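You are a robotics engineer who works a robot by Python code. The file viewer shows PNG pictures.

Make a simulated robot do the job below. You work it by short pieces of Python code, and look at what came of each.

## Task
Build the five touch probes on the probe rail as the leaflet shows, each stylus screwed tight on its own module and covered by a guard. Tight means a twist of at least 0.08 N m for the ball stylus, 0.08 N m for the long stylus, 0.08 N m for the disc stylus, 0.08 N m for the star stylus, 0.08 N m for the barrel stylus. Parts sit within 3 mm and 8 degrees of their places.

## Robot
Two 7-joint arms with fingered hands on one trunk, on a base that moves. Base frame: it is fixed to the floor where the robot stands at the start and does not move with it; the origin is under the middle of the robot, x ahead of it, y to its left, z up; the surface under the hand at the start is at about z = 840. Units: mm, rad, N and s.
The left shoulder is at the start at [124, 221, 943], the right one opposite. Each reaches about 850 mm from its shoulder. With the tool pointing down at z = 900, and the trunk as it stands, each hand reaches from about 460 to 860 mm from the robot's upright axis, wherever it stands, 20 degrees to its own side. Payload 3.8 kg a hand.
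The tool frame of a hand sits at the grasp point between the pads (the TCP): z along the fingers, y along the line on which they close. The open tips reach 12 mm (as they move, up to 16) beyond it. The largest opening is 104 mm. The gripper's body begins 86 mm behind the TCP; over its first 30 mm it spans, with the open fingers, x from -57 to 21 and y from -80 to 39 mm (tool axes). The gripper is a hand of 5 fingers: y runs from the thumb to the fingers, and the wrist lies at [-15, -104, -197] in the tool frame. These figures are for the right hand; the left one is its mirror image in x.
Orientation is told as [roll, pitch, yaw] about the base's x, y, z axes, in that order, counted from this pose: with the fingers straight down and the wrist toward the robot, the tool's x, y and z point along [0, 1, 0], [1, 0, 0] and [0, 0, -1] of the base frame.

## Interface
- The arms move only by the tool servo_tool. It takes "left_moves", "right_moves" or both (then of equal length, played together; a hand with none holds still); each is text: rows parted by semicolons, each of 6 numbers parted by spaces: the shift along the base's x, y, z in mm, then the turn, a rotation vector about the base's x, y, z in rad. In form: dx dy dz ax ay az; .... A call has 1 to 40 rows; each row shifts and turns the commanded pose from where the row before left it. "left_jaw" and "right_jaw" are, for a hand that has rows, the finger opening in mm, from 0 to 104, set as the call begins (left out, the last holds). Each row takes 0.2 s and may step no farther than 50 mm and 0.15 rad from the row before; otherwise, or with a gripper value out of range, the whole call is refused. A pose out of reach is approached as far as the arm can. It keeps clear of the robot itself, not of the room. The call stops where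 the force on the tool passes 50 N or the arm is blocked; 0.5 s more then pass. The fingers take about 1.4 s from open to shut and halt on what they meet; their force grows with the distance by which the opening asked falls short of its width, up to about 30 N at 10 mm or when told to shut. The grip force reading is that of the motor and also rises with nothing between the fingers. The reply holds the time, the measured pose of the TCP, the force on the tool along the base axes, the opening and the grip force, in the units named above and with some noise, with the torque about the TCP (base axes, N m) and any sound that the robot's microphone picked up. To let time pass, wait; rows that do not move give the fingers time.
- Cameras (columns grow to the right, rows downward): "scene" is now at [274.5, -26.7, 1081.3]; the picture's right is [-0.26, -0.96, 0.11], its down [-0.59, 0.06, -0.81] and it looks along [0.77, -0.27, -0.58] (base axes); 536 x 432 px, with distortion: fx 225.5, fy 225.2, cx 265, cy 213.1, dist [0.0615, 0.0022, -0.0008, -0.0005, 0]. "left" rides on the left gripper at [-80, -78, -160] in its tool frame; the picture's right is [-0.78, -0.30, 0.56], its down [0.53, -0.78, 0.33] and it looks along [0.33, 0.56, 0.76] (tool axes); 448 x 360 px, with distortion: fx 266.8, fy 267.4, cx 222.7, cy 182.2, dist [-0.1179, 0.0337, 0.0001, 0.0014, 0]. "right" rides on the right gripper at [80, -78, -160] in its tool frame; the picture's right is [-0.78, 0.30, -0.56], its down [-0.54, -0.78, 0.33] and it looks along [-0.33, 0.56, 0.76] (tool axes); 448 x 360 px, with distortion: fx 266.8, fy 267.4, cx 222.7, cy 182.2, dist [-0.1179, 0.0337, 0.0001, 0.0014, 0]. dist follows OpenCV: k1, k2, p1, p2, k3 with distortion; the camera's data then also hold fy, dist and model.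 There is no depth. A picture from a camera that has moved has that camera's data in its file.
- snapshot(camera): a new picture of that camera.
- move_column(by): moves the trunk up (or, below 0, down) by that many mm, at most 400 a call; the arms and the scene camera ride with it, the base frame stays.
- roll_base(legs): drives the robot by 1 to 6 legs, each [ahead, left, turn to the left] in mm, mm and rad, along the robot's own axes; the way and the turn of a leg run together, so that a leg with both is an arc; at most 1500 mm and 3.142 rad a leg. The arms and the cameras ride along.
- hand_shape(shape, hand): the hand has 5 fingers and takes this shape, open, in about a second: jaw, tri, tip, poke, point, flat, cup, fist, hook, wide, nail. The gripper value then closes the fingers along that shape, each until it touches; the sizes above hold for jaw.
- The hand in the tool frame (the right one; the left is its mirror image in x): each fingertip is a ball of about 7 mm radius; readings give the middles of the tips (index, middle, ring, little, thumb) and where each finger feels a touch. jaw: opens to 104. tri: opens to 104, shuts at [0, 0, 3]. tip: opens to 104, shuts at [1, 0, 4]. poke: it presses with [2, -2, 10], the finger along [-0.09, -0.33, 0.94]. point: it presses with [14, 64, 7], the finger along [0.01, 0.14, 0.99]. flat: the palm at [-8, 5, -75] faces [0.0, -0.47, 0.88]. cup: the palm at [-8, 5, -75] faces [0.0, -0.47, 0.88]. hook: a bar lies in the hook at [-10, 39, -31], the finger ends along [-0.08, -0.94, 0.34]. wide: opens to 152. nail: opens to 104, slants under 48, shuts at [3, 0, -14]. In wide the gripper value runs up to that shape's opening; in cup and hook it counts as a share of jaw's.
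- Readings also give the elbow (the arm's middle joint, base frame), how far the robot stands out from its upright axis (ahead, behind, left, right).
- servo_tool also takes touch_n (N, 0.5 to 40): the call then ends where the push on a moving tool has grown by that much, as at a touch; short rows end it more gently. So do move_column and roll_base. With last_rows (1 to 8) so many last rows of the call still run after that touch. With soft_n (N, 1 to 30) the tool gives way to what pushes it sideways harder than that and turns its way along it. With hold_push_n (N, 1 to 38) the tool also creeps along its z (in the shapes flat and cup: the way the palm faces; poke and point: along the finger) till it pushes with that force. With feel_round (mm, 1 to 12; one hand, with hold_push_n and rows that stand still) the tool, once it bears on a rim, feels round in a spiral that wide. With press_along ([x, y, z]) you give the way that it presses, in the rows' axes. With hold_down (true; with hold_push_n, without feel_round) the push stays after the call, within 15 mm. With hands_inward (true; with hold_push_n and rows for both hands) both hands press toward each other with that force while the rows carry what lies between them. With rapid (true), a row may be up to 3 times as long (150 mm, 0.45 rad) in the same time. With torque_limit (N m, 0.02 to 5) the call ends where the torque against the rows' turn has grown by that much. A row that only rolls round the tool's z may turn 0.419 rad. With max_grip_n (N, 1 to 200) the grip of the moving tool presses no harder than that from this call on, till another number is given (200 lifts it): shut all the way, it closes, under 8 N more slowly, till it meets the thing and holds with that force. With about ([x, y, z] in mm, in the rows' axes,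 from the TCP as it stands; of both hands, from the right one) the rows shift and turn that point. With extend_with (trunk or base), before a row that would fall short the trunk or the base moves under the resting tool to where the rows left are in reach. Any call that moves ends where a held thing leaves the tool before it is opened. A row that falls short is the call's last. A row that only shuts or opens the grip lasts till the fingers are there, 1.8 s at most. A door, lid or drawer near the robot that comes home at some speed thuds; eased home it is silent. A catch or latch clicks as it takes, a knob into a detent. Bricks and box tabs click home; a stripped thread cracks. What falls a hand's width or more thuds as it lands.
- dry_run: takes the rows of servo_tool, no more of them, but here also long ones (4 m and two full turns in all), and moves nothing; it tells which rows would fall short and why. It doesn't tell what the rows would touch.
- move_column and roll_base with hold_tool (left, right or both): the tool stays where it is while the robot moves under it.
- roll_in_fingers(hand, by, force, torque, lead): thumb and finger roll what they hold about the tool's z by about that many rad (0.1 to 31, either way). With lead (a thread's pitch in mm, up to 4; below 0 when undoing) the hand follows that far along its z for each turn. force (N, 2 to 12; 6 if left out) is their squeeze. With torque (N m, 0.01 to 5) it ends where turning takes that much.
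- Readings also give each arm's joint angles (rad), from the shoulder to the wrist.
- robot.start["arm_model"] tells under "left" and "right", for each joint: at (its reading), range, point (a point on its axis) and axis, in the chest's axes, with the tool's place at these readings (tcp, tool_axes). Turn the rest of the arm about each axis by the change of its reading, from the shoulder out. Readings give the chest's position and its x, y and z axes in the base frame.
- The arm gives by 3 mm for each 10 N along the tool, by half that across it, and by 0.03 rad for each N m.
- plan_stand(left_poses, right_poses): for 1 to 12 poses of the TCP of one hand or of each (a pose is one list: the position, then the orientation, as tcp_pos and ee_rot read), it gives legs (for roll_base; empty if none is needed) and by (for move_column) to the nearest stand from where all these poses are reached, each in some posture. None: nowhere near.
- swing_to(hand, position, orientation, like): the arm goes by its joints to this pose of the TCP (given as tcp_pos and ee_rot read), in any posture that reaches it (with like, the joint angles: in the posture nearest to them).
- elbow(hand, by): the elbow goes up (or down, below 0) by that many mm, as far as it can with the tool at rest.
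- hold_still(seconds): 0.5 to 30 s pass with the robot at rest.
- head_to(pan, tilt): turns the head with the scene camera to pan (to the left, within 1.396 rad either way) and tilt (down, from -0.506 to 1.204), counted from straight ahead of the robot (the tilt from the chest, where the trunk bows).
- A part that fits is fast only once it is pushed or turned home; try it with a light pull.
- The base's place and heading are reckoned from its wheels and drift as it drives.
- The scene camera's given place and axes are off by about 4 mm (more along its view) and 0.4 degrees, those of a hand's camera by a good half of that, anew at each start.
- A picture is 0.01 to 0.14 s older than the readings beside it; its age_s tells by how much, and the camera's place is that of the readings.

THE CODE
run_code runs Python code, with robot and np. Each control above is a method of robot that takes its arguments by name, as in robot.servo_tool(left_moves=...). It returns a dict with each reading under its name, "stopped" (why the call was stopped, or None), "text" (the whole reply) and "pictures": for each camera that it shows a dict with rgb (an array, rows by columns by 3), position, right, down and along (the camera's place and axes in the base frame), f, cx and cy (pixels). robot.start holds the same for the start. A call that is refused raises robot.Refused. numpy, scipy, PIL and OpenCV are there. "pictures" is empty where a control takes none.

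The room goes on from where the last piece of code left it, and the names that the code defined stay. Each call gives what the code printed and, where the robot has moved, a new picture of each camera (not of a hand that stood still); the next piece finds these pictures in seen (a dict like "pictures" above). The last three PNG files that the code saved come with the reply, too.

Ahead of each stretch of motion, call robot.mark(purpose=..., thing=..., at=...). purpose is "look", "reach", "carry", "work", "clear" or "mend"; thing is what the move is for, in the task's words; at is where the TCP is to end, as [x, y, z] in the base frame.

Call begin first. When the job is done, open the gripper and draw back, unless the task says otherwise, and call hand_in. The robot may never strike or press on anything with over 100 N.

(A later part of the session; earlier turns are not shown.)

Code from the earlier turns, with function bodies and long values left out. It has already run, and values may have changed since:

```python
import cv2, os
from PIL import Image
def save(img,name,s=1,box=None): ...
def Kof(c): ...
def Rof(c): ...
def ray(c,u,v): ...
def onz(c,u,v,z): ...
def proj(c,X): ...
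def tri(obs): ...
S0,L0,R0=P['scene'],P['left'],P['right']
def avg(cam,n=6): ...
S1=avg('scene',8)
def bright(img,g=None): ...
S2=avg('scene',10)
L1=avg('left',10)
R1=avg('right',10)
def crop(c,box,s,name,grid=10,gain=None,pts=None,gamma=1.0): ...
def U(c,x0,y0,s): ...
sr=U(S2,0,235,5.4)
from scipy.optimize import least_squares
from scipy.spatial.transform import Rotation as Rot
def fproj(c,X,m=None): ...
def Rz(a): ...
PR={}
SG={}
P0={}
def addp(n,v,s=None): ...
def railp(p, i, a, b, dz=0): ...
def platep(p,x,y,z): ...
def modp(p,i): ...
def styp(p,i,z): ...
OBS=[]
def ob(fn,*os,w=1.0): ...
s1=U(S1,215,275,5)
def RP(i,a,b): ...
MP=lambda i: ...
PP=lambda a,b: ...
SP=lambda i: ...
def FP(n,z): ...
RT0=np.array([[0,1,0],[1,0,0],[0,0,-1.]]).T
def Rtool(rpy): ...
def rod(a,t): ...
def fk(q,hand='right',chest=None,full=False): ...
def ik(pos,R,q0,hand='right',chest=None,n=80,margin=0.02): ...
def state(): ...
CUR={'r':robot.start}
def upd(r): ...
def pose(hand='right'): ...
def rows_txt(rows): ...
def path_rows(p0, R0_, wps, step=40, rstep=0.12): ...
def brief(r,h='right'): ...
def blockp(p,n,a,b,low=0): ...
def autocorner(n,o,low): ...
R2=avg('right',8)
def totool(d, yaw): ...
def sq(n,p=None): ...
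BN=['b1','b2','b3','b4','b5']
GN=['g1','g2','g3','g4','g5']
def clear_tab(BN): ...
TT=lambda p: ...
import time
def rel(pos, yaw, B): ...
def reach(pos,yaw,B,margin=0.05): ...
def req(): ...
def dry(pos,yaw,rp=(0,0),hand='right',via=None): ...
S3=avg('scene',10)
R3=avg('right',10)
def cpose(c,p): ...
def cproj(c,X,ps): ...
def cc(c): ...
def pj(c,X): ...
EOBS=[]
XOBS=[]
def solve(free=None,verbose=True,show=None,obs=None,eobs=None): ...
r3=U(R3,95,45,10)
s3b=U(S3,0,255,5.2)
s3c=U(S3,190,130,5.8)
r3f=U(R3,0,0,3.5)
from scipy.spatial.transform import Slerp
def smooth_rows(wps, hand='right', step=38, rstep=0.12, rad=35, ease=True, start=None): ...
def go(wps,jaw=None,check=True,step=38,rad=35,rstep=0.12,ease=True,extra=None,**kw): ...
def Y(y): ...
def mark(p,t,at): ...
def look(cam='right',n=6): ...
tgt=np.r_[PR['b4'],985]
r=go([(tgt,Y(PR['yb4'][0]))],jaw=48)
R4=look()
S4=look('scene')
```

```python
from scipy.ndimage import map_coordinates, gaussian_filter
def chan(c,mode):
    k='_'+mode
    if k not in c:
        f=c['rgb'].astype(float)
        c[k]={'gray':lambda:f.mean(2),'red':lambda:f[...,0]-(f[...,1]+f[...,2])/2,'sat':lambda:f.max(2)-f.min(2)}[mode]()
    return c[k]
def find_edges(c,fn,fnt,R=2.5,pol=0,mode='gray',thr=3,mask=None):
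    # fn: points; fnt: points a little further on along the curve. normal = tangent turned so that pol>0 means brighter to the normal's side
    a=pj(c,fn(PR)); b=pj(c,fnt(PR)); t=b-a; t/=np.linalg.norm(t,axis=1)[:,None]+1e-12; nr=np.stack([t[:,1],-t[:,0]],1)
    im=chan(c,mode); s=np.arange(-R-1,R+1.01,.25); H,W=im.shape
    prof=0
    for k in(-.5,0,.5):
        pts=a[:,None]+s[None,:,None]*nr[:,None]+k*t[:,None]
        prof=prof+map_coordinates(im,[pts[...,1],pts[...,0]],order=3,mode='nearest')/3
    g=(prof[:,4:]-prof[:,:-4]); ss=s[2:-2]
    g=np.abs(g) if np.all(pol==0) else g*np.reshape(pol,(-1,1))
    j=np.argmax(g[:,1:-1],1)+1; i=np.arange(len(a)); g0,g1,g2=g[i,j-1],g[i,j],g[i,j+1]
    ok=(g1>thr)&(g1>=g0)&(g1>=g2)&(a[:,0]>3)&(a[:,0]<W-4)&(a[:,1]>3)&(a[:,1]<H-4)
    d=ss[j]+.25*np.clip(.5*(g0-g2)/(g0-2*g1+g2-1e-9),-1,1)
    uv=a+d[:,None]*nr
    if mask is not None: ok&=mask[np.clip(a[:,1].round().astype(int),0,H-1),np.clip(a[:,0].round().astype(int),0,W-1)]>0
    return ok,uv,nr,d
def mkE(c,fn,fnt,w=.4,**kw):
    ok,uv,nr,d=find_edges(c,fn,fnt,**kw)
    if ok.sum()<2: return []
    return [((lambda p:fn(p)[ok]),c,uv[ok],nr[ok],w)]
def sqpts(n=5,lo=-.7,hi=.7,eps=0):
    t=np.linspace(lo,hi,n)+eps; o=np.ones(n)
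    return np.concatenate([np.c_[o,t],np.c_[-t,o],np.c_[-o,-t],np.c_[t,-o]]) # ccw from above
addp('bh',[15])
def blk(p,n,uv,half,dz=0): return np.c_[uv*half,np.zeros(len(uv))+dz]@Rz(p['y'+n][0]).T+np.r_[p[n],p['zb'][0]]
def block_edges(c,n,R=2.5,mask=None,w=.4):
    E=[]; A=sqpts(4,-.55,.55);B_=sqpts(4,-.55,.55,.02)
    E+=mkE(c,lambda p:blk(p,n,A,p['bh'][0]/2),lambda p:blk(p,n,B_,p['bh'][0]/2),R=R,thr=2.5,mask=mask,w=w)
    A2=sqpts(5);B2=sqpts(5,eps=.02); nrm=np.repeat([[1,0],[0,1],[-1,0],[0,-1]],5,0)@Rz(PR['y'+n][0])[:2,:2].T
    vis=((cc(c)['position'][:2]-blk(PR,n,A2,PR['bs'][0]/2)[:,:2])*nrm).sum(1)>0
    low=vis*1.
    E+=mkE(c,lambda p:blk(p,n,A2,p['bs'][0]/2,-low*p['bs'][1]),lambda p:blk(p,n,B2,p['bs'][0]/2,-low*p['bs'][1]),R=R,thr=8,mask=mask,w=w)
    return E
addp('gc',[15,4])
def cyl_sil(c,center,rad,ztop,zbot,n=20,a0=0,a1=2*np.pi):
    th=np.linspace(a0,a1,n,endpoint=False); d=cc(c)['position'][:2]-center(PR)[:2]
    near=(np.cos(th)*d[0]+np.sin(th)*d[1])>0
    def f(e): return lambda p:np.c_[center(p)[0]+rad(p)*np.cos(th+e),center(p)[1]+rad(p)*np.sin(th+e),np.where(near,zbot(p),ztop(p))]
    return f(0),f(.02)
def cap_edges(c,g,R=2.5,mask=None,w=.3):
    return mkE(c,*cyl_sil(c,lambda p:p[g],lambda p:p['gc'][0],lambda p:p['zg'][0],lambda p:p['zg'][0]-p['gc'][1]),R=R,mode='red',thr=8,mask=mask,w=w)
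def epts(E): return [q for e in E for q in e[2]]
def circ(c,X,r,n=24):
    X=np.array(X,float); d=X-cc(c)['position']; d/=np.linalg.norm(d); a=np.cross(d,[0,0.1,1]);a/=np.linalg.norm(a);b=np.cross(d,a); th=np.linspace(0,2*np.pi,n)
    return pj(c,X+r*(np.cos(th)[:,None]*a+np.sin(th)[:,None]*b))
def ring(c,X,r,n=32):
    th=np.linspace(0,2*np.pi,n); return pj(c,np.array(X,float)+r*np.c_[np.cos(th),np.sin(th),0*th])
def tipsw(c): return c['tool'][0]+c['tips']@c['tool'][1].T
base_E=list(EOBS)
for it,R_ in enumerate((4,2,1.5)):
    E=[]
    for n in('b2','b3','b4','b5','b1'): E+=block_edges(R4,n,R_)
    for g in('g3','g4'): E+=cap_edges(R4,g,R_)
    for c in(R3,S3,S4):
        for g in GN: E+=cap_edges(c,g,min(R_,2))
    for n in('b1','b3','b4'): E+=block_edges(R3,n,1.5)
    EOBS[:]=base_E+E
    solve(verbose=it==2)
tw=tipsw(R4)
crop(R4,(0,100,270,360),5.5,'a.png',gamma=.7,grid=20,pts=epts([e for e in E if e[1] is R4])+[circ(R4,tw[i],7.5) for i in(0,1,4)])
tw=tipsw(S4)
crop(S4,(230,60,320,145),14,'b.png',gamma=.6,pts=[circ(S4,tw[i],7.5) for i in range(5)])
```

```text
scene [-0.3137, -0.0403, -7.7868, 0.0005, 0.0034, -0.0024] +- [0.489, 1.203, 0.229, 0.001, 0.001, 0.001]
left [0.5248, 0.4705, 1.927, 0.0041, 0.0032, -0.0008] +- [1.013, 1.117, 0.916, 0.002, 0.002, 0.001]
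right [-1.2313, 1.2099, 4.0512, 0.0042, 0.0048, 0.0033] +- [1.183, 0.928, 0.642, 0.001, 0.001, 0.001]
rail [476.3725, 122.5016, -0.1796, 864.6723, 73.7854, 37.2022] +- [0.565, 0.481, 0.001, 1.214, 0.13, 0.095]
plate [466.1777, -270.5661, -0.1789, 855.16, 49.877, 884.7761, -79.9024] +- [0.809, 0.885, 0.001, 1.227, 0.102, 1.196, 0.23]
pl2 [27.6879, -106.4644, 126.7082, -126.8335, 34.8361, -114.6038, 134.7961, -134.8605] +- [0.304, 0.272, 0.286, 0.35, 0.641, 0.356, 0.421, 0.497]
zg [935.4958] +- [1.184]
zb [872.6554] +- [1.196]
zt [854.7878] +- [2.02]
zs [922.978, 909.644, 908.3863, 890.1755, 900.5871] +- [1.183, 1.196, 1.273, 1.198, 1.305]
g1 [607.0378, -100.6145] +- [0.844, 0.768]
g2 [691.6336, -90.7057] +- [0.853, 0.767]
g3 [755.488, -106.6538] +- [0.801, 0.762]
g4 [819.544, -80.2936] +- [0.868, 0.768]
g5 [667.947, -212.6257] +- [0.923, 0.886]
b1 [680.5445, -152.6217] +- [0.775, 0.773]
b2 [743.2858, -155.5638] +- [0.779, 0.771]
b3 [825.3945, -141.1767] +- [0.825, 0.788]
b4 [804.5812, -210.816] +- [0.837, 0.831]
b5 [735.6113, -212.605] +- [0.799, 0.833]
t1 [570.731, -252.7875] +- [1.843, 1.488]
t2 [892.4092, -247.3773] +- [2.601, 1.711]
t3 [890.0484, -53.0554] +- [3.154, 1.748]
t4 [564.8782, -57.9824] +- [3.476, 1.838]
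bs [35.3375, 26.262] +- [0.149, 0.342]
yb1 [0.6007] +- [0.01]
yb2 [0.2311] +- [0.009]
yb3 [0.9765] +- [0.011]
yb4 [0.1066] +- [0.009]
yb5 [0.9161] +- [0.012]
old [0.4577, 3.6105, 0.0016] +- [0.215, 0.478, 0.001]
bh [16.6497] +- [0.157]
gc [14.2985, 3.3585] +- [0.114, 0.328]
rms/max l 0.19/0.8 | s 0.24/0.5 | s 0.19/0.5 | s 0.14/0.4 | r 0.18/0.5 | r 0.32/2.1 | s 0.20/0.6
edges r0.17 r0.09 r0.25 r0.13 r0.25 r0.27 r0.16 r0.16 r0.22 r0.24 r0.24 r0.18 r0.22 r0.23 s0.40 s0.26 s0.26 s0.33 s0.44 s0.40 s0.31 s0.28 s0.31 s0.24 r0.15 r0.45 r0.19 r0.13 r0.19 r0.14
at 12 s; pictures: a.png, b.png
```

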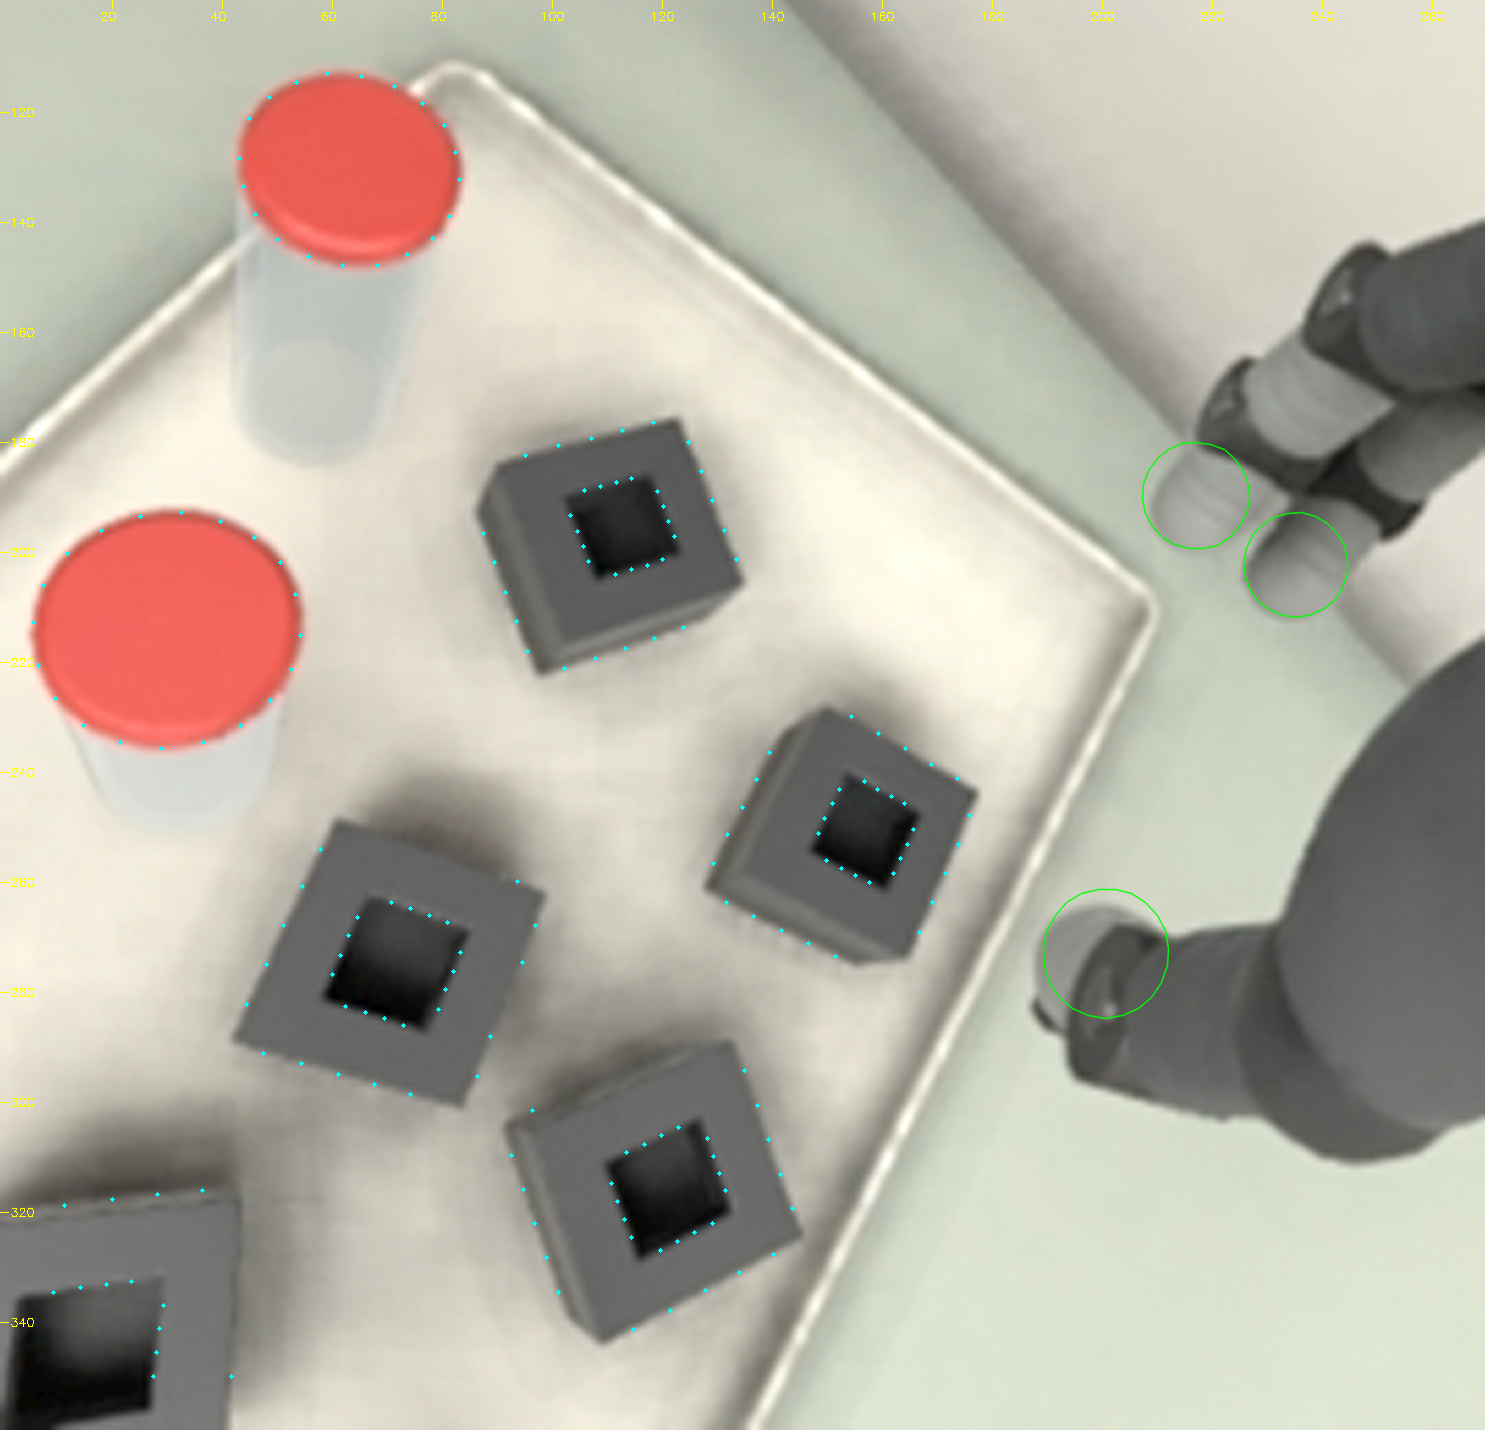

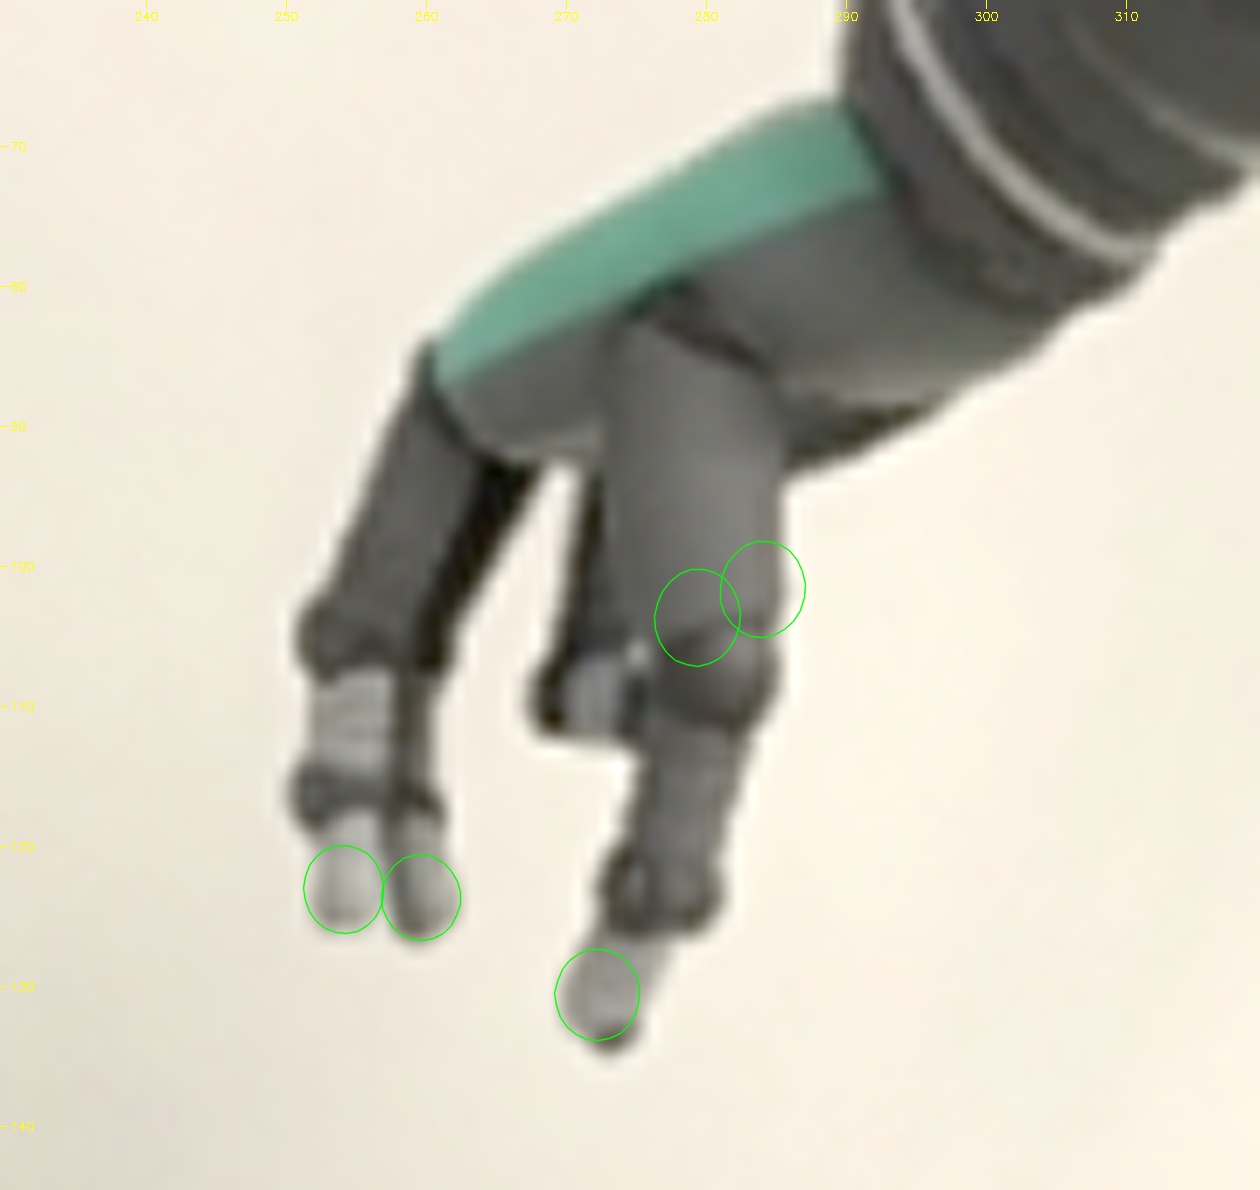

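```python
r4=U(cc(R4),60,60,4.5); s4=U(cc(S4),230,60,14)
def intool(c,X): return (np.array(X)-c['tool'][0])@c['tool'][1]
for n,o in dict(iPIP=[r4(855,440),s4(350,640)],iDIP=[r4(762,528),s4(340,800)],iMCP=[r4(1080,400),s4(480,390)],tIP=[r4(660,1005),s4(660,890)],tMCP=[r4(840,1030),s4(715,675)],tCMC=[r4(1080,800),s4(700,370)],rPIP=[r4(1020,675),s4(565,700)],mDIP=[r4(850,580),s4(405,810)]).items():
    X,e=tri(o); print(n,intool(R4,X),e, 'mm/px',np.dot(X-o[0][0]['position'],o[0][0]['along'])/267)
print(CUR['r']['text'])
```

```text
iPIP [ 12.7   40.1  -35.99] [array([0.1, 0.4]), array([-0.1, -0.1])] mm/px 0.6699885674112338
iDIP [10.17 36.98 -9.95] [array([0. , 0.2]), array([-0.1, -0. ])] mm/px 0.7404476980418353
iMCP [  9.03  24.03 -79.38] [array([0.6, 1.9]), array([-0.4, -0.2])] mm/px 0.5177460120965808
tIP [  3.31 -42.18 -17.57] [array([1.1, 2.1]), array([-0.6, -0. ])] mm/px 0.5610868457982064
tMCP [  2.26 -44.16 -51.9 ] [array([-0.9, -1.5]), array([ 0.3, -0. ])] mm/px 0.4608880386670082
tCMC [ 12.22 -31.99 -91.72] [array([1.3, 2. ]), array([-0.4,  0. ])] mm/px 0.36105175920848576
rPIP [-27.73  23.73 -34.45] [array([-0.5, -0.8]), array([0.2, 0. ])] mm/px 0.6905930943362824
mDIP [-8.87 40.   -8.98] [array([-0.3, -0.6]), array([0.2, 0.1])] mm/px 0.7733955708455262
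time: 12.4
left_tcp_pos: [615.0, 702.7, 1083.9]
left_ee_rot: [0.003, -0.37, 0.155]
left_ft_force: [-0.4, -0.2, -0.9]
left_ft_torque: [0.0, -0.01, 0.0]
left_finger_gap: 103.7
left_grasp_force: 0.1
left_shape: jaw
left_fingertips: [[-6.3, 58.0, 3.4], [11.3, 59.0, 4.2], [28.1, 59.3, 0.4], [43.0, 57.2, -19.0], [0.0, -58.9, 2.1]]
left_joint angles: [2.197, 1.398, -0.89, 1.548, 1.316, -1.473, 0.206]
left_elbow: [236.0, 700.5, 976.6]
right_tcp_pos: [805.2, -212.6, 985.2]
right_ee_rot: [0.0, 0.003, 0.109]
right_ft_force: [0.2, -0.4, -0.4]
right_ft_torque: [0.01, 0.03, -0.02]
right_finger_gap: 48.1
right_grasp_force: 0.1
right_shape: tri
right_fingertips: [[9.6, 31.3, 4.1], [-8.8, 30.9, 4.0], [-25.2, -7.1, -55.3], [-36.6, -9.6, -61.8], [-0.1, -31.6, 2.9]]
right_joint angles: [2.375, 0.571, -1.41, 0.422, 1.525, -1.398, -0.251]
right_elbow: [412.1, -160.5, 1046.7]
right joints allow a turn about the tool's z of: [1.047, 0.0]
trunk travel left (down, up): [-57.0, 399.0]
robot x, y, heading: [47.1, 189.0, 0.002]
stands out: [823.0, 356.0, 569.0, 478.0]
chest position: [136.8, 192.1, 958.6]
chest axes: [[0.9138, 0.0025, -0.4062], [-0.0027, 1.0, 0.0001], [0.4062, 0.001, 0.9138]]
head pan, tilt: [-0.62, 0.199]
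at 12 s; pictures: none, as the robot has not moved
```

```python
def zat(o,xy): # height at which the ray passes the vertical line at xy
    c=cc(o[0]); d=ray(c,o[1],o[2]); t=np.dot(np.array(xy)-c['position'][:2],d[:2])/np.dot(d[:2],d[:2]); X=c['position']+t*d; return X[2],np.linalg.norm(X[:2]-xy)
for o,k in [(s3b(88,340),(1,1,1)),(s3b(812,211),(2,1,-1)),(s3b(1150,155),(3,1,-1)),(s3b(1410,117),(4,1,-1)),(sr(503,176),(2,1,1)),(s1(1090,498),(3,1,-1))]:
    print(zat(o,railp(PR,*k)[:2]))
```

```text
(np.float64(854.1775606026183), np.float64(0.0724435271964835))
(np.float64(853.6713422182393), np.float64(3.5918861727431577))
(np.float64(852.7330141190082), np.float64(1.611804060066808))
(np.float64(851.645674614061), np.float64(0.44949264876901096))
(np.float64(853.0770872451978), np.float64(0.3680527022278356))
(np.float64(854.8496089947016), np.float64(3.5048453180816233))
at 12 s; pictures: none, as the robot has not moved
```

```python
r=go([(np.r_[PR['b4'],925],Y(PR['yb4'][0]))])
R5=look();S5=look('scene')
crop(S5,(270,60,536,360),4.5,'b.png',gamma=.6,grid=20,pts=[circ(S5,r['right_elbow'],55)])
```

```text
t 14.1 stopped None | pos [803.7, -210.9, 926.0] rot [0.005, -0.004, 0.11] F [0.3, 0.2, -0.6] T [-0.02, -0.02, -0.03] gap 48.1 grip 0.1
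    right joints allow a turn about the tool's z of: [1.396, -0.349]
    elbow [391.7, -209.9, 1010.1] q [2.264, 0.771, -1.447, 0.778, 1.552, -1.29, -0.098]
at 14 s; pictures: scene, right, b.png
```

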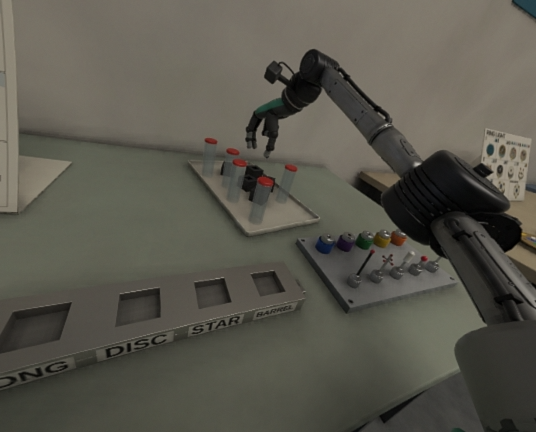

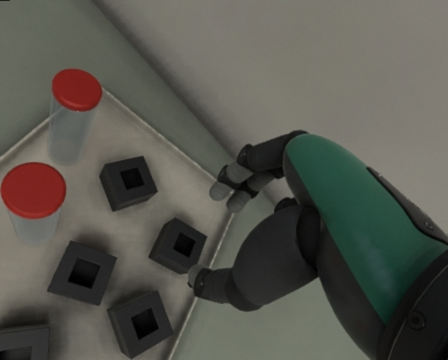

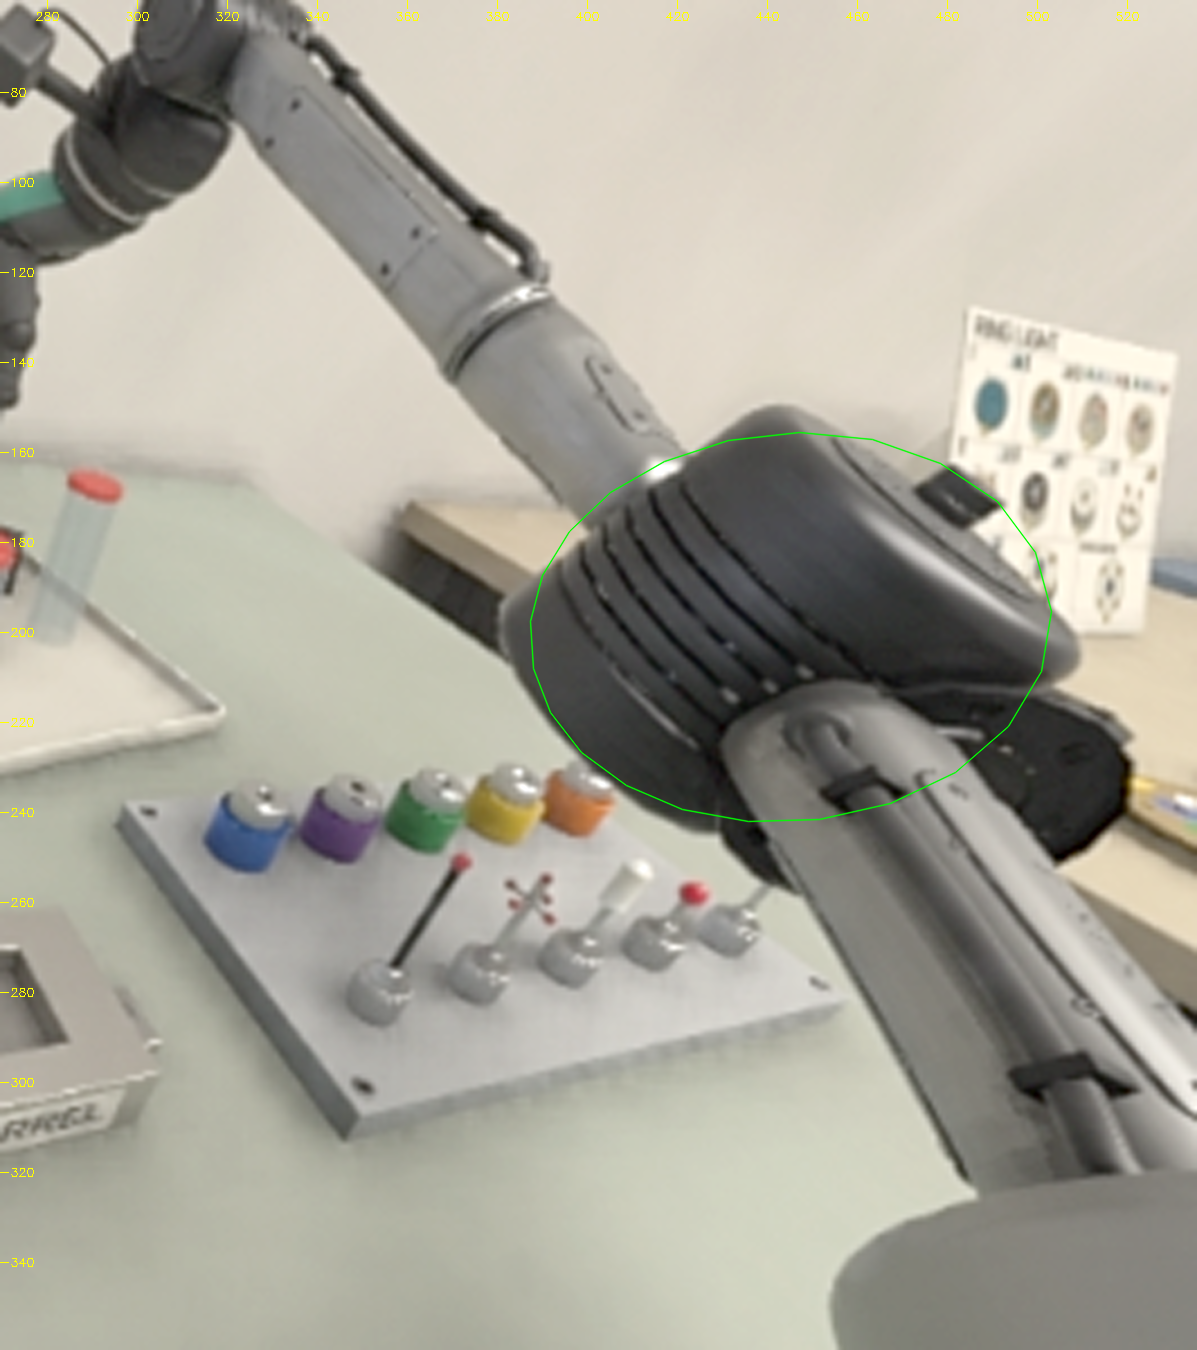

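```python
r=robot.elbow(hand='right',by=55); brief(r); print(r['right_elbow'],r['right_joint angles'],r['chest position'])
R6=look()
def handmask(c,extra=0):
    # 1 where the picture is free of the hand (rough capsules in the tool frame)
    t=c['tips']; p_,R_=c['tool']; m=np.ones(c['rgb'].shape[:2],np.uint8)
    ch=[[(t[0],8),(t[0]+[1,6,-14],10),((12.5,40,-36),12),((11,22,-80),14)],[(t[1],8),(t[1]+[0,8,-13],10),((-8,44,-36),12),((-8,26,-82),14)],
        [(t[4],9.5),(t[4]+[3,-11,-20],11.5),((3,-44,-52),14),((10,-32,-92),19)],[((-28,24,-34),12),(t[2],9)],[((-45,20,-42),12),(t[3],9)],[((-28,24,-34),12),((-26,24,-80),14)],[((0,15,-85),24),((-15,-60,-140),35)]]
    for c_ in ch:
        for (a,ra_),(b,rb_) in zip(c_[:-1],c_[1:]):
            q=np.vstack([circ(c,p_+R_@np.array(a,float),ra_+extra),circ(c,p_+R_@np.array(b,float),rb_+extra)])
            cv2.fillConvexPoly(m,cv2.convexHull(np.clip(q,-2000,2000).astype(np.int32)),0)
    return m
base_E=list(EOBS)
for it,R_ in enumerate((3,1.5)):
    E=[]
    for c in (R5,R6):
        m=handmask(c)
        for n in('b2','b3','b4','b5'): E+=block_edges(c,n,R_,mask=m,w=.3)
        for g in('g3','g4'): E+=cap_edges(c,g,R_,w=.2)
    EOBS[:]=base_E+E
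    solve(verbose=it==1,show=['scene','right','rail','zb','bs','bh']+BN+['y'+b for b in BN])
```

```text
t 15.6 stopped None | pos [803.6, -211.2, 925.9] rot [0.005, -0.006, 0.108] F [-0.4, 0.7, 0.2] T [0.01, 0.01, -0.02] gap 48.1 grip 0.0
[379.2, -199.3, 1061.0] [2.552, 0.717, -2.182, 0.78, 2.112, -1.084, -0.155] [133.7, 193.1, 964.5]
scene [-0.3086, -0.5073, -8.2412, 0.0013, 0.0025, -0.0025] +- [0.507, 1.27, 0.214, 0.001, 0.001, 0.001]
right [-4.3974, 1.2804, 2.781, 0.0068, 0.0097, 0.0021] +- [1.26, 0.932, 0.615, 0.001, 0.001, 0.001]
rail [475.846, 122.9427, -0.1788, 866.3195, 73.5185, 37.0693] +- [0.612, 0.514, 0.001, 1.204, 0.125, 0.094]
zb [874.4124] +- [1.199]
b1 [679.829, -150.8959] +- [0.813, 0.781]
b2 [742.5404, -153.8347] +- [0.812, 0.782]
b3 [824.1522, -139.5501] +- [0.854, 0.793]
b4 [803.5089, -208.8382] +- [0.865, 0.831]
b5 [734.8551, -210.5526] +- [0.828, 0.826]
bs [35.2502, 26.1313] +- [0.124, 0.315]
yb1 [0.604] +- [0.01]
yb2 [0.2359] +- [0.008]
yb3 [0.9818] +- [0.009]
yb4 [0.107] +- [0.008]
yb5 [0.9176] +- [0.009]
bh [16.6409] +- [0.106]
rms/max l 0.21/0.8 | s 0.25/0.5 | s 0.19/0.5 | s 0.15/0.4 | r 0.19/0.5 | r 0.31/2.0 | s 0.21/0.6
edges s0.31 s0.28 s0.30 s0.24 r0.19 r0.42 r0.27 r0.11 r0.23 r0.12 r0.13 r0.28 r0.15 r0.22 r0.19 r0.20 r0.17 r0.25 r0.26 r0.41 r0.18 r0.41 r0.23 r0.27 r0.19 r0.21 r0.15 r0.30 r0.40 r0.45
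at 16 s; pictures: scene
```

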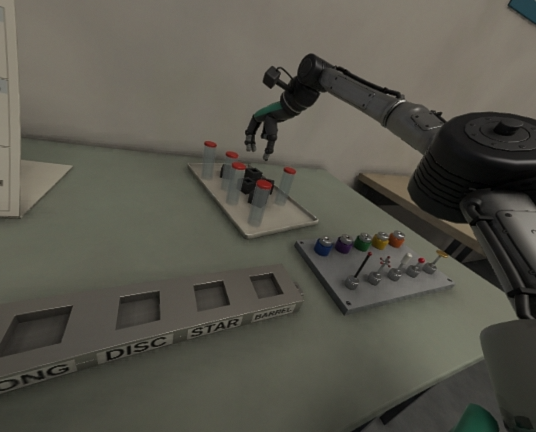

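```python
VID=[0]
def addview(c,s=(.5,.5,.5,.0015,.0015,.0015)):
    if 'vp' not in c:
        VID[0]+=1; c['vp']='v%d'%VID[0]; addp(c['vp'],[0]*6,s)
def rv2m(v):
    t=np.sqrt(v@v)
    return np.eye(3) if t<1e-12 else rod(v/t,t)
def cpose(c,p):
    m=p[c['name']]; Rc=Rof(c); pos=c['position']+Rc.T@m[:3]; Rc=rv2m(m[3:]).T@Rc
    if 'vp' in c:
        v=p[c['vp']]; pos=pos+v[:3]; Rc=Rc@rv2m(v[3:]).T
    if c.get('old'):
        o=p['old']; pos=Rz(o[2])@pos+[o[0],o[1],0]; Rc=Rc@Rz(o[2]).T
    return pos,Rc
def rigid(c):
    if '_rigid' not in c:
        d={k:v for k,v in c.items() if k not in('vp','old')}; c['_rigid']=d
    return c['_rigid']
addp('rt',[7],[1])
def tip_edges(c,R=2.5,w=.15):
    d=rigid(c); tw=tipsw(c); E=[]
    for i,(a0,a1) in ((0,(70,200)),(1,(40,170))):
        th=np.radians(np.linspace(a0,a1,7)); X=tw[i]; v=X-c['position']; v/=np.linalg.norm(v)
        a=c['right']-v*(v@c['right']); a/=np.linalg.norm(a); b=np.cross(v,a)
        def f(e,X=X,a=a,b=b,th=th): return lambda p:X+p['rt'][0]*(np.cos(th+e)[:,None]*a+np.sin(th+e)[:,None]*b)
        E+=mkE(d,f(0),f(.02),R=R,thr=3,w=w)
    return E
for c in(R1,R3,R4,R5,R6,S3,S4,S1,S2,L1): addview(c)
R3['tool']=(np.array([492.1,-204,1113.2]),Rtool([-.003,.002,.002])); R3['tips']=np.array([[9.0,58.0,2.6],[-9.8,59.1,4.5],[-25.2,-7.1,-55.3],[-35.9,-8.1,-62.1],[-0.7,-60.6,3.2]])
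PR['right']=np.array([-1.2,1.2,4,.004,.0048,.003])
for c in(R3,R4,R6): EOBS+=tip_edges(c)
t0=time.time(); solve(); print(time.time()-t0)
for c in (R4,R5,R6):
    # where the tool frame sits in the camera, from the readings
    print(intool(c,c['position']), Rof(c)@c['tool'][1][:,2])
```

```text
scene [-0.265, -1.4621, -7.5274, 0.0002, 0.0033, -0.0025] +- [0.672, 1.108, 0.847, 0.001, 0.001, 0.001]
left [0.2404, -0.3055, 1.671, 0.0035, 0.002, -0.0004] +- [1.051, 1.113, 1.221, 0.002, 0.003, 0.002]
right [-1.4627, 0.4966, 3.7844, 0.0046, 0.0049, 0.0021] +- [0.649, 0.647, 1.2, 0.002, 0.002, 0.002]
rail [477.5366, 122.3313, -0.1794, 865.881, 73.7513, 37.1879] +- [0.823, 0.597, 0.002, 1.432, 0.191, 0.117]
plate [467.034, -270.2482, -0.1784, 856.5798, 49.7953, 886.2496, -79.7226] +- [0.907, 0.909, 0.002, 1.485, 0.133, 1.441, 0.255]
pl2 [27.7347, -106.1992, 126.4776, -126.654, 34.9367, -114.3478, 134.5517, -134.6601] +- [0.319, 0.303, 0.346, 0.426, 0.655, 0.384, 0.474, 0.557]
zg [936.886] +- [1.307]
zb [874.2403] +- [1.366]
zt [856.4729] +- [2.155]
zs [924.315, 910.9682, 909.7192, 891.538, 901.9528] +- [1.371, 1.398, 1.48, 1.439, 1.525]
g1 [607.4606, -100.4251] +- [0.959, 0.646]
g2 [691.969, -90.4624] +- [1.019, 0.617]
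g3 [755.8421, -106.3845] +- [0.99, 0.577]
g4 [819.6224, -80.149] +- [1.11, 0.593]
g5 [668.413, -212.2102] +- [1.067, 0.749]
b1 [680.9703, -152.3027] +- [0.95, 0.647]
b2 [743.6981, -155.1772] +- [0.995, 0.622]
b3 [825.4516, -140.8521] +- [1.118, 0.622]
b4 [804.7288, -210.2608] +- [1.111, 0.696]
b5 [735.9725, -212.0858] +- [1.012, 0.703]
t1 [571.3564, -252.4018] +- [1.893, 1.463]
t2 [892.3335, -246.7141] +- [2.736, 1.621]
t3 [890.0828, -53.0388] +- [3.242, 1.652]
t4 [565.3658, -58.0092] +- [3.505, 1.81]
bs [35.3737, 26.2324] +- [0.139, 0.32]
yb1 [0.6021] +- [0.01]
yb2 [0.2347] +- [0.008]
yb3 [0.98] +- [0.009]
yb4 [0.106] +- [0.008]
yb5 [0.9188] +- [0.01]
old [0.7894, 3.7168, 0.0012] +- [0.517, 0.895, 0.001]
bh [16.6687] +- [0.111]
gc [14.2897, 3.4894] +- [0.097, 0.315]
rt [6.3042] +- [0.528]
v1 [0.3297, 0.0209, 0.1902, 0.0001, -0.001, 0.0004] +- [0.472, 0.456, 0.445, 0.001, 0.001, 0.001]
v2 [0.0899, -0.3241, 0.2918, -0.0003, -0.0008, 0.0] +- [0.429, 0.436, 0.431, 0.001, 0.001, 0.001]
v3 [0.0966, -0.0456, 0.1907, -0.0005, -0.0003, -0.0011] +- [0.369, 0.367, 0.369, 0.001, 0.001, 0.001]
v4 [-0.199, 0.1292, -0.4428, 0.0002, 0.0002, 0.0003] +- [0.365, 0.359, 0.376, 0.001, 0.001, 0.001]
v5 [-0.282, 0.1636, -0.3599, 0.0002, 0.0005, 0.0002] +- [0.37, 0.361, 0.372, 0.001, 0.001, 0.001]
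v6 [0.238, 0.002, 0.1713, 0.0004, -0.0004, 0.0003] +- [0.456, 0.44, 0.345, 0.001, 0.001, 0.001]
v7 [0.0414, 0.0273, 0.0392, 0.0, -0.0, 0.0003] +- [0.476, 0.465, 0.442, 0.001, 0.001, 0.001]
v8 [0.1248, 0.0914, 0.0872, -0.0008, 0.0, 0.0002] +- [0.459, 0.462, 0.393, 0.001, 0.001, 0.001]
v9 [-0.1515, 0.1212, 0.0085, -0.0001, -0.0006, 0.0] +- [0.302, 0.33, 0.321, 0.001, 0.001, 0.001]
v10 [0.0377, -0.0119, -0.0366, -0.0005, -0.0003, -0.0004] +- [0.491, 0.488, 0.492, 0.001, 0.001, 0.001]
rms/max l 0.19/0.8 | s 0.23/0.5 | s 0.18/0.6 | s 0.13/0.4 | r 0.18/0.5 | r 0.31/2.1 | s 0.19/0.6
edges r0.20 r0.11 r0.20 r0.13 r0.16 r0.22 r0.07 r0.14 r0.12 r0.17 r0.10 r0.18 r0.21 r0.32 r0.14 r0.23 r0.10 r0.17 r0.11 r0.17 r0.11 r0.18 r0.17 r0.31 r0.24 r0.32 r1.11 r1.49 r1.73 r1.42
22.612801790237427
[  78.93  -79.16 -159.96] [-0.56  0.33  0.76]
[  80.66  -77.35 -163.21] [-0.56  0.33  0.76]
[  80.51  -77.19 -163.27] [-0.56  0.33  0.76]
at 16 s; pictures: none, as the robot has not moved
```

```python
s=robot.snapshot(camera='right'); print(s['text'],s['taken'],s['pictures']['right']['position'])
r=robot.hold_still(seconds=0.5); brief(r); print(r['chest position'],r['right_joint angles'],r['right_fingertips'])
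s=robot.snapshot(camera='right'); c=s['pictures']['right']; c['tool']=pose(); print(c['position'],intool(c,c['position']))
print(R5['position'],R6['position'],seen.keys())
r_=CUR['r']; print(fk(r_['right_joint angles'],chest=(np.array(r_['chest position']),np.array(r_['chest axes']).T))[0])
```

```text
taken  [ 717.3 -140.4 1089.1]
t 16.1 stopped None | pos [803.4, -211.2, 926.1] rot [0.005, -0.006, 0.108] F [1.0, 0.5, -0.3] T [0.01, -0.01, 0.03] gap 48.1 grip 0.0
    right_mean force: [-0.24, -0.3, -0.02]
[133.5, 193.1, 964.5] [2.552, 0.717, -2.18, 0.78, 2.11, -1.084, -0.154] [[9.6, 31.3, 4.1], [-8.8, 30.9, 4.0], [-25.2, -7.1, -55.3], [-36.6, -9.6, -61.8], [-0.1, -31.6, 2.9]]
[ 717.1 -140.3 1089.3] [  80.61  -77.17 -163.26]
[ 717.4 -140.1 1089.3] [ 717.3 -140.4 1089.1] dict_keys(['scene', 'right', 'left'])
[ 802.88 -210.22  929.26]
at 16 s; pictures: scene
```

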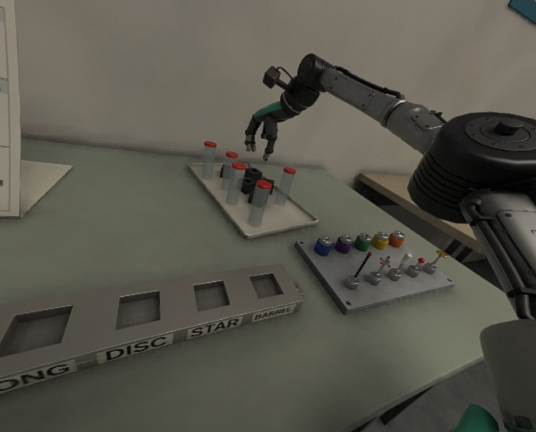

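```python
S6=look('scene',8)
def fkr(r_=None):
    r_=r_ or CUR['r']; return fk(r_['right_joint angles'],chest=(np.array(r_['chest position']),np.array(r_['chest axes']).T))
def shiftfit(c,tw,ref,tref):
    a=pj(ref,tref).mean(0); b=pj(c,tw).mean(0)
    A=cv2.getRectSubPix(chan(ref,'gray').astype(np.float32),(34,20),tuple(map(float,a+[1.5,-1]))); Bm=cv2.getRectSubPix(chan(c,'gray').astype(np.float32),(34,20),tuple(map(float,b+[1.5,-1])))
    return np.hstack([A,Bm])
tw=tipsw(S6)
im1=crop(S6,(235,120,285,172),14,None,gamma=.6,pts=[circ(S6,tw[i],7) for i in (0,1,4)])
p_,R_=fkr(); tw2=p_+S6['tips']@R_.T
im2=crop(S6,(235,120,285,172),14,None,gamma=.6,pts=[circ(S6,tw2[i],7) for i in (0,1,4)])
Image.fromarray(np.hstack([im1,im2])).save('a.png')
keep={k:SG[k].copy() for k in('v3','v4','v5')}
for k in keep: SG[k][:3]=4
EOBS[:]=EOBS[:-2]
solve(show=['right','zb','b4','v3','v4','v5'])
```

```text
right [-0.8855, -0.1084, 4.5139, 0.0037, 0.0027, 0.0005] +- [0.709, 0.717, 1.35, 0.002, 0.002, 0.002]
zb [873.0698] +- [2.357]
b4 [804.0394, -209.2747] +- [2.205, 1.238]
v3 [-0.8492, 0.8132, -1.2912, -0.0003, -0.0001, -0.001] +- [1.35, 0.935, 0.979, 0.001, 0.001, 0.001]
v4 [-1.396, 1.1001, -1.9907, -0.0001, -0.0002, 0.0002] +- [1.352, 0.935, 1.043, 0.001, 0.001, 0.001]
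v5 [-1.5047, 1.1423, -1.8863, -0.0001, -0.0001, 0.0001] +- [1.352, 0.936, 1.043, 0.001, 0.001, 0.001]
rms/max l 0.19/0.8 | s 0.23/0.5 | s 0.18/0.6 | s 0.13/0.4 | r 0.18/0.5 | r 0.31/2.0 | s 0.19/0.6
edges r0.17 r0.43 r0.20 r0.12 r0.21 r0.13 r0.17 r0.23 r0.07 r0.13 r0.11 r0.16 r0.09 r0.18 r0.18 r0.31 r0.14 r0.23 r0.10 r0.15 r0.10 r0.16 r0.11 r0.18 r0.14 r0.29 r0.62 r0.77 r0.62 r0.85
at 16 s; pictures: a.png
```

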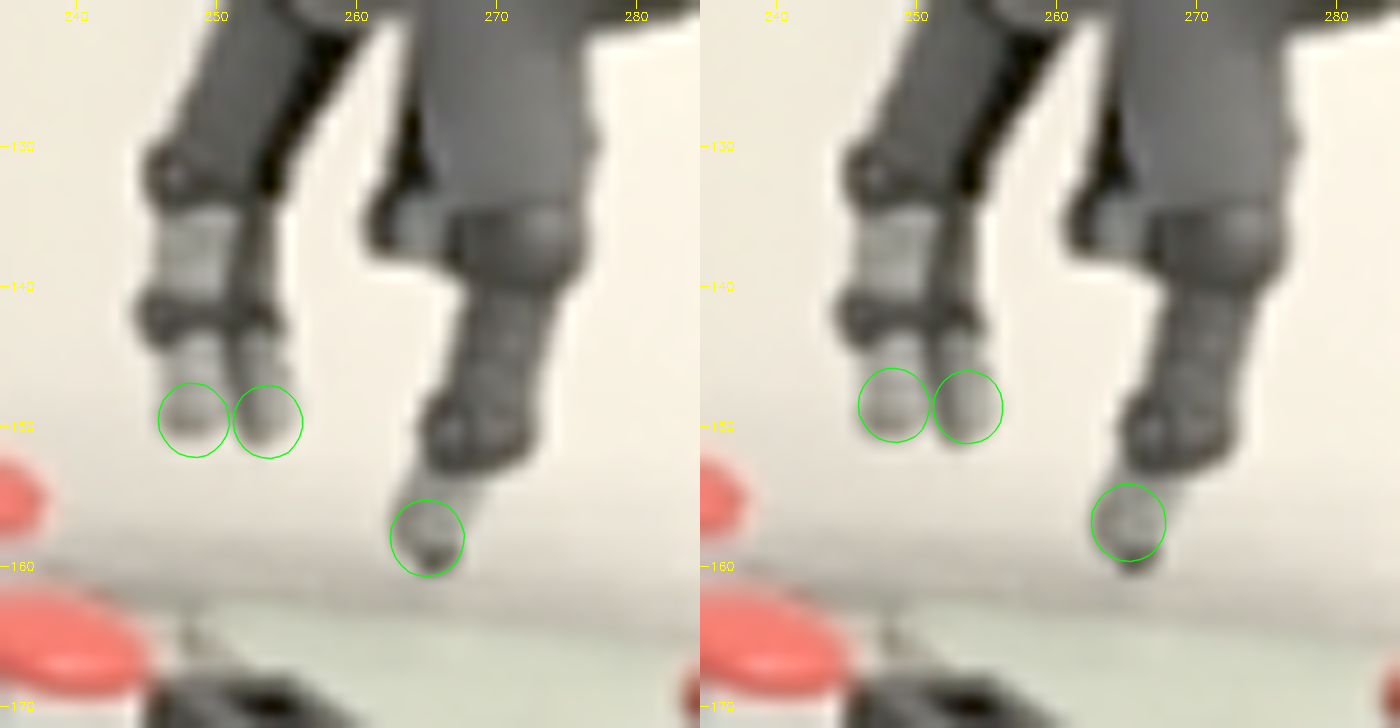

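```python
for k in keep: SG[k]=keep[k]
data=[(R0,robot.start['right_joint angles'],robot.start['chest position'],robot.start['chest axes']),
 (R3,[2.759,1.297,-1.258,1.648,1.644,-2.004,0.372],[135.4,193.2,961.2],[[0.9154,0.0022,-0.4025],[-0.0029,1.0,-0.0011],[0.4025,0.0022,0.9154]]),
 (R4,[2.375,0.571,-1.41,0.422,1.525,-1.398,-0.251],[136.8,192.1,958.6],[[0.9138,0.0025,-0.4062],[-0.0027,1.0,0.0001],[0.4062,0.001,0.9138]]),
 (c,CUR['r']['right_joint angles'],CUR['r']['chest position'],CUR['r']['chest axes'])]
for c_,q,cp,ca in data:
    p_,R_=fk(q,chest=(np.array(cp),np.array(ca).T)); print(p_,(c_['position']-p_)@R_,np.round(Rof(c_)@R_,4).tolist())
for c_ in (R3,R4,R5,R6): print(intool(c_,c_['position']),np.round(Rof(c_)@c_['tool'][1],4).tolist())
print((R0['position']-robot.start['right_tcp_pos'])@Rtool(robot.start['right_ee_rot']),np.round(Rof(R0)@Rtool(robot.start['right_ee_rot']),4).tolist())
```

```text
[ 442.68 -400.04 1113.61] [  80.61  -77.55 -160.42] [[-0.7769, 0.2963, -0.5556], [-0.5346, -0.7766, 0.3332], [-0.3329, 0.5558, 0.7618]]
[ 492.19 -204.73 1113.3 ] [  78.76  -77.81 -160.51] [[-0.7772, 0.297, -0.5546], [-0.5348, -0.7762, 0.3339], [-0.3314, 0.5561, 0.7621]]
[ 805.1  -213.76  983.92] [  79.89  -79.49 -161.07] [[-0.7759, 0.2967, -0.5568], [-0.5367, -0.7744, 0.3352], [-0.3317, 0.5588, 0.7601]]
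[ 802.88 -210.22  929.26] [  79.39  -76.94 -160.14] [[-0.7756, 0.2967, -0.5572], [-0.5353, -0.7768, 0.3316], [-0.3345, 0.5555, 0.7613]]
[  77.87  -77.96 -160.58] [[-0.7775, 0.2967, -0.5545], [-0.5349, -0.7755, 0.3352], [-0.3305, 0.5573, 0.7617]]
[  78.93  -79.16 -159.96] [[-0.7764, 0.2964, -0.5562], [-0.5351, -0.7763, 0.3333], [-0.3329, 0.5564, 0.7613]]
[  80.66  -77.35 -163.21] [[-0.7753, 0.2957, -0.5582], [-0.5348, -0.7775, 0.3311], [-0.336, 0.5553, 0.7608]]
[  80.51  -77.19 -163.27] [[-0.775, 0.2973, -0.5577], [-0.5356, -0.7772, 0.3302], [-0.3353, 0.5546, 0.7616]]
[  80.34  -78.42 -160.92] [[-0.7755, 0.2988, -0.5562], [-0.537, -0.7756, 0.3319], [-0.3323, 0.5559, 0.7619]]
at 16 s; pictures: none, as the robot has not moved
```

```python
MC=np.array([[-0.7762,0.2968,-0.5561],[-0.5354,-0.7762,0.3332],[-0.3328,0.5562,0.7614]]); u_,_,v_=np.linalg.svd(MC); MC=u_@v_
MP_=np.array([79.8,-78,-160.5])
def toolof(c):
    u_,_,v_=np.linalg.svd(Rof(c)); R_=(u_@v_).T@MC; return c['position']-R_@MP_,R_
def pose(hand='right'):
    if hand=='right': return toolof(robot.snapshot(camera='right')['pictures']['right'])
    r=CUR['r']; return np.array(r[hand+'_tcp_pos'],float),Rtool(r[hand+'_ee_rot'])
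def rpy(R_): return Rot.from_matrix(R_@RT0.T).as_euler('xyz')
def tp():
    p_,R_=pose(); print('    true tool',np.round(p_,1),np.round(rpy(R_),3).tolist()); return p_,R_
for c in(R3,R4,R5,R6): c['tool']=toolof(c)
S4['tool']=R4['tool'];S5['tool']=R5['tool'];S6['tool']=pose()
EOBS[:]=EOBS[:-4]
for c in(R3,R4,R6): EOBS+=tip_edges(c)
solve(show=['scene','right','rail','plate','zb','zg','rt','v3','v4','v5']+BN)
tp()
tw=tipsw(R6)
crop(R6,(140,150,280,300),9,'a.png',gamma=.6,pts=[circ(rigid(R6),tw[i],PR['rt'][0]) for i in(0,1,4)]+epts(EOBS[-2:]))
```

```text
scene [0.0003, -1.5178, -7.5616, 0.0002, 0.0038, -0.0022] +- [0.672, 1.113, 0.844, 0.001, 0.001, 0.001]
right [-0.9479, 0.9299, 3.7193, 0.0043, 0.0051, 0.0026] +- [0.647, 0.638, 1.198, 0.002, 0.002, 0.002]
rail [477.4699, 121.957, -0.18, 865.886, 73.7757, 37.201] +- [0.816, 0.595, 0.002, 1.436, 0.191, 0.117]
plate [466.7415, -270.8175, -0.179, 856.5712, 49.823, 886.2549, -79.7622] +- [0.892, 0.905, 0.002, 1.489, 0.133, 1.445, 0.255]
zg [936.9491] +- [1.312]
zb [874.2946] +- [1.372]
b1 [680.8267, -152.922] +- [0.936, 0.643]
b2 [743.5811, -155.8317] +- [0.982, 0.618]
b3 [825.3888, -141.5482] +- [1.105, 0.617]
b4 [804.6111, -210.9809] +- [1.097, 0.691]
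b5 [735.8157, -212.7657] +- [0.998, 0.698]
rt [6.4092] +- [0.541]
v3 [0.1085, -0.0574, 0.1924, -0.0005, -0.0003, -0.0011] +- [0.369, 0.367, 0.37, 0.001, 0.001, 0.001]
v4 [-0.1831, 0.1192, -0.4634, 0.0002, 0.0002, 0.0003] +- [0.364, 0.359, 0.379, 0.001, 0.001, 0.001]
v5 [-0.2658, 0.1535, -0.3799, 0.0002, 0.0005, 0.0002] +- [0.368, 0.36, 0.374, 0.001, 0.001, 0.001]
rms/max l 0.19/0.8 | s 0.23/0.5 | s 0.18/0.6 | s 0.13/0.4 | r 0.18/0.5 | r 0.31/2.1 | s 0.19/0.6
edges r0.20 r0.11 r0.20 r0.13 r0.16 r0.22 r0.07 r0.14 r0.12 r0.17 r0.10 r0.18 r0.21 r0.32 r0.14 r0.23 r0.10 r0.17 r0.11 r0.17 r0.11 r0.18 r0.17 r0.32 r0.36 r0.44 r0.32 r0.19 r0.33 r0.34
    true tool [ 803.8 -210.9  929. ] [0.002, -0.004, 0.107]
at 16 s; pictures: a.png
```

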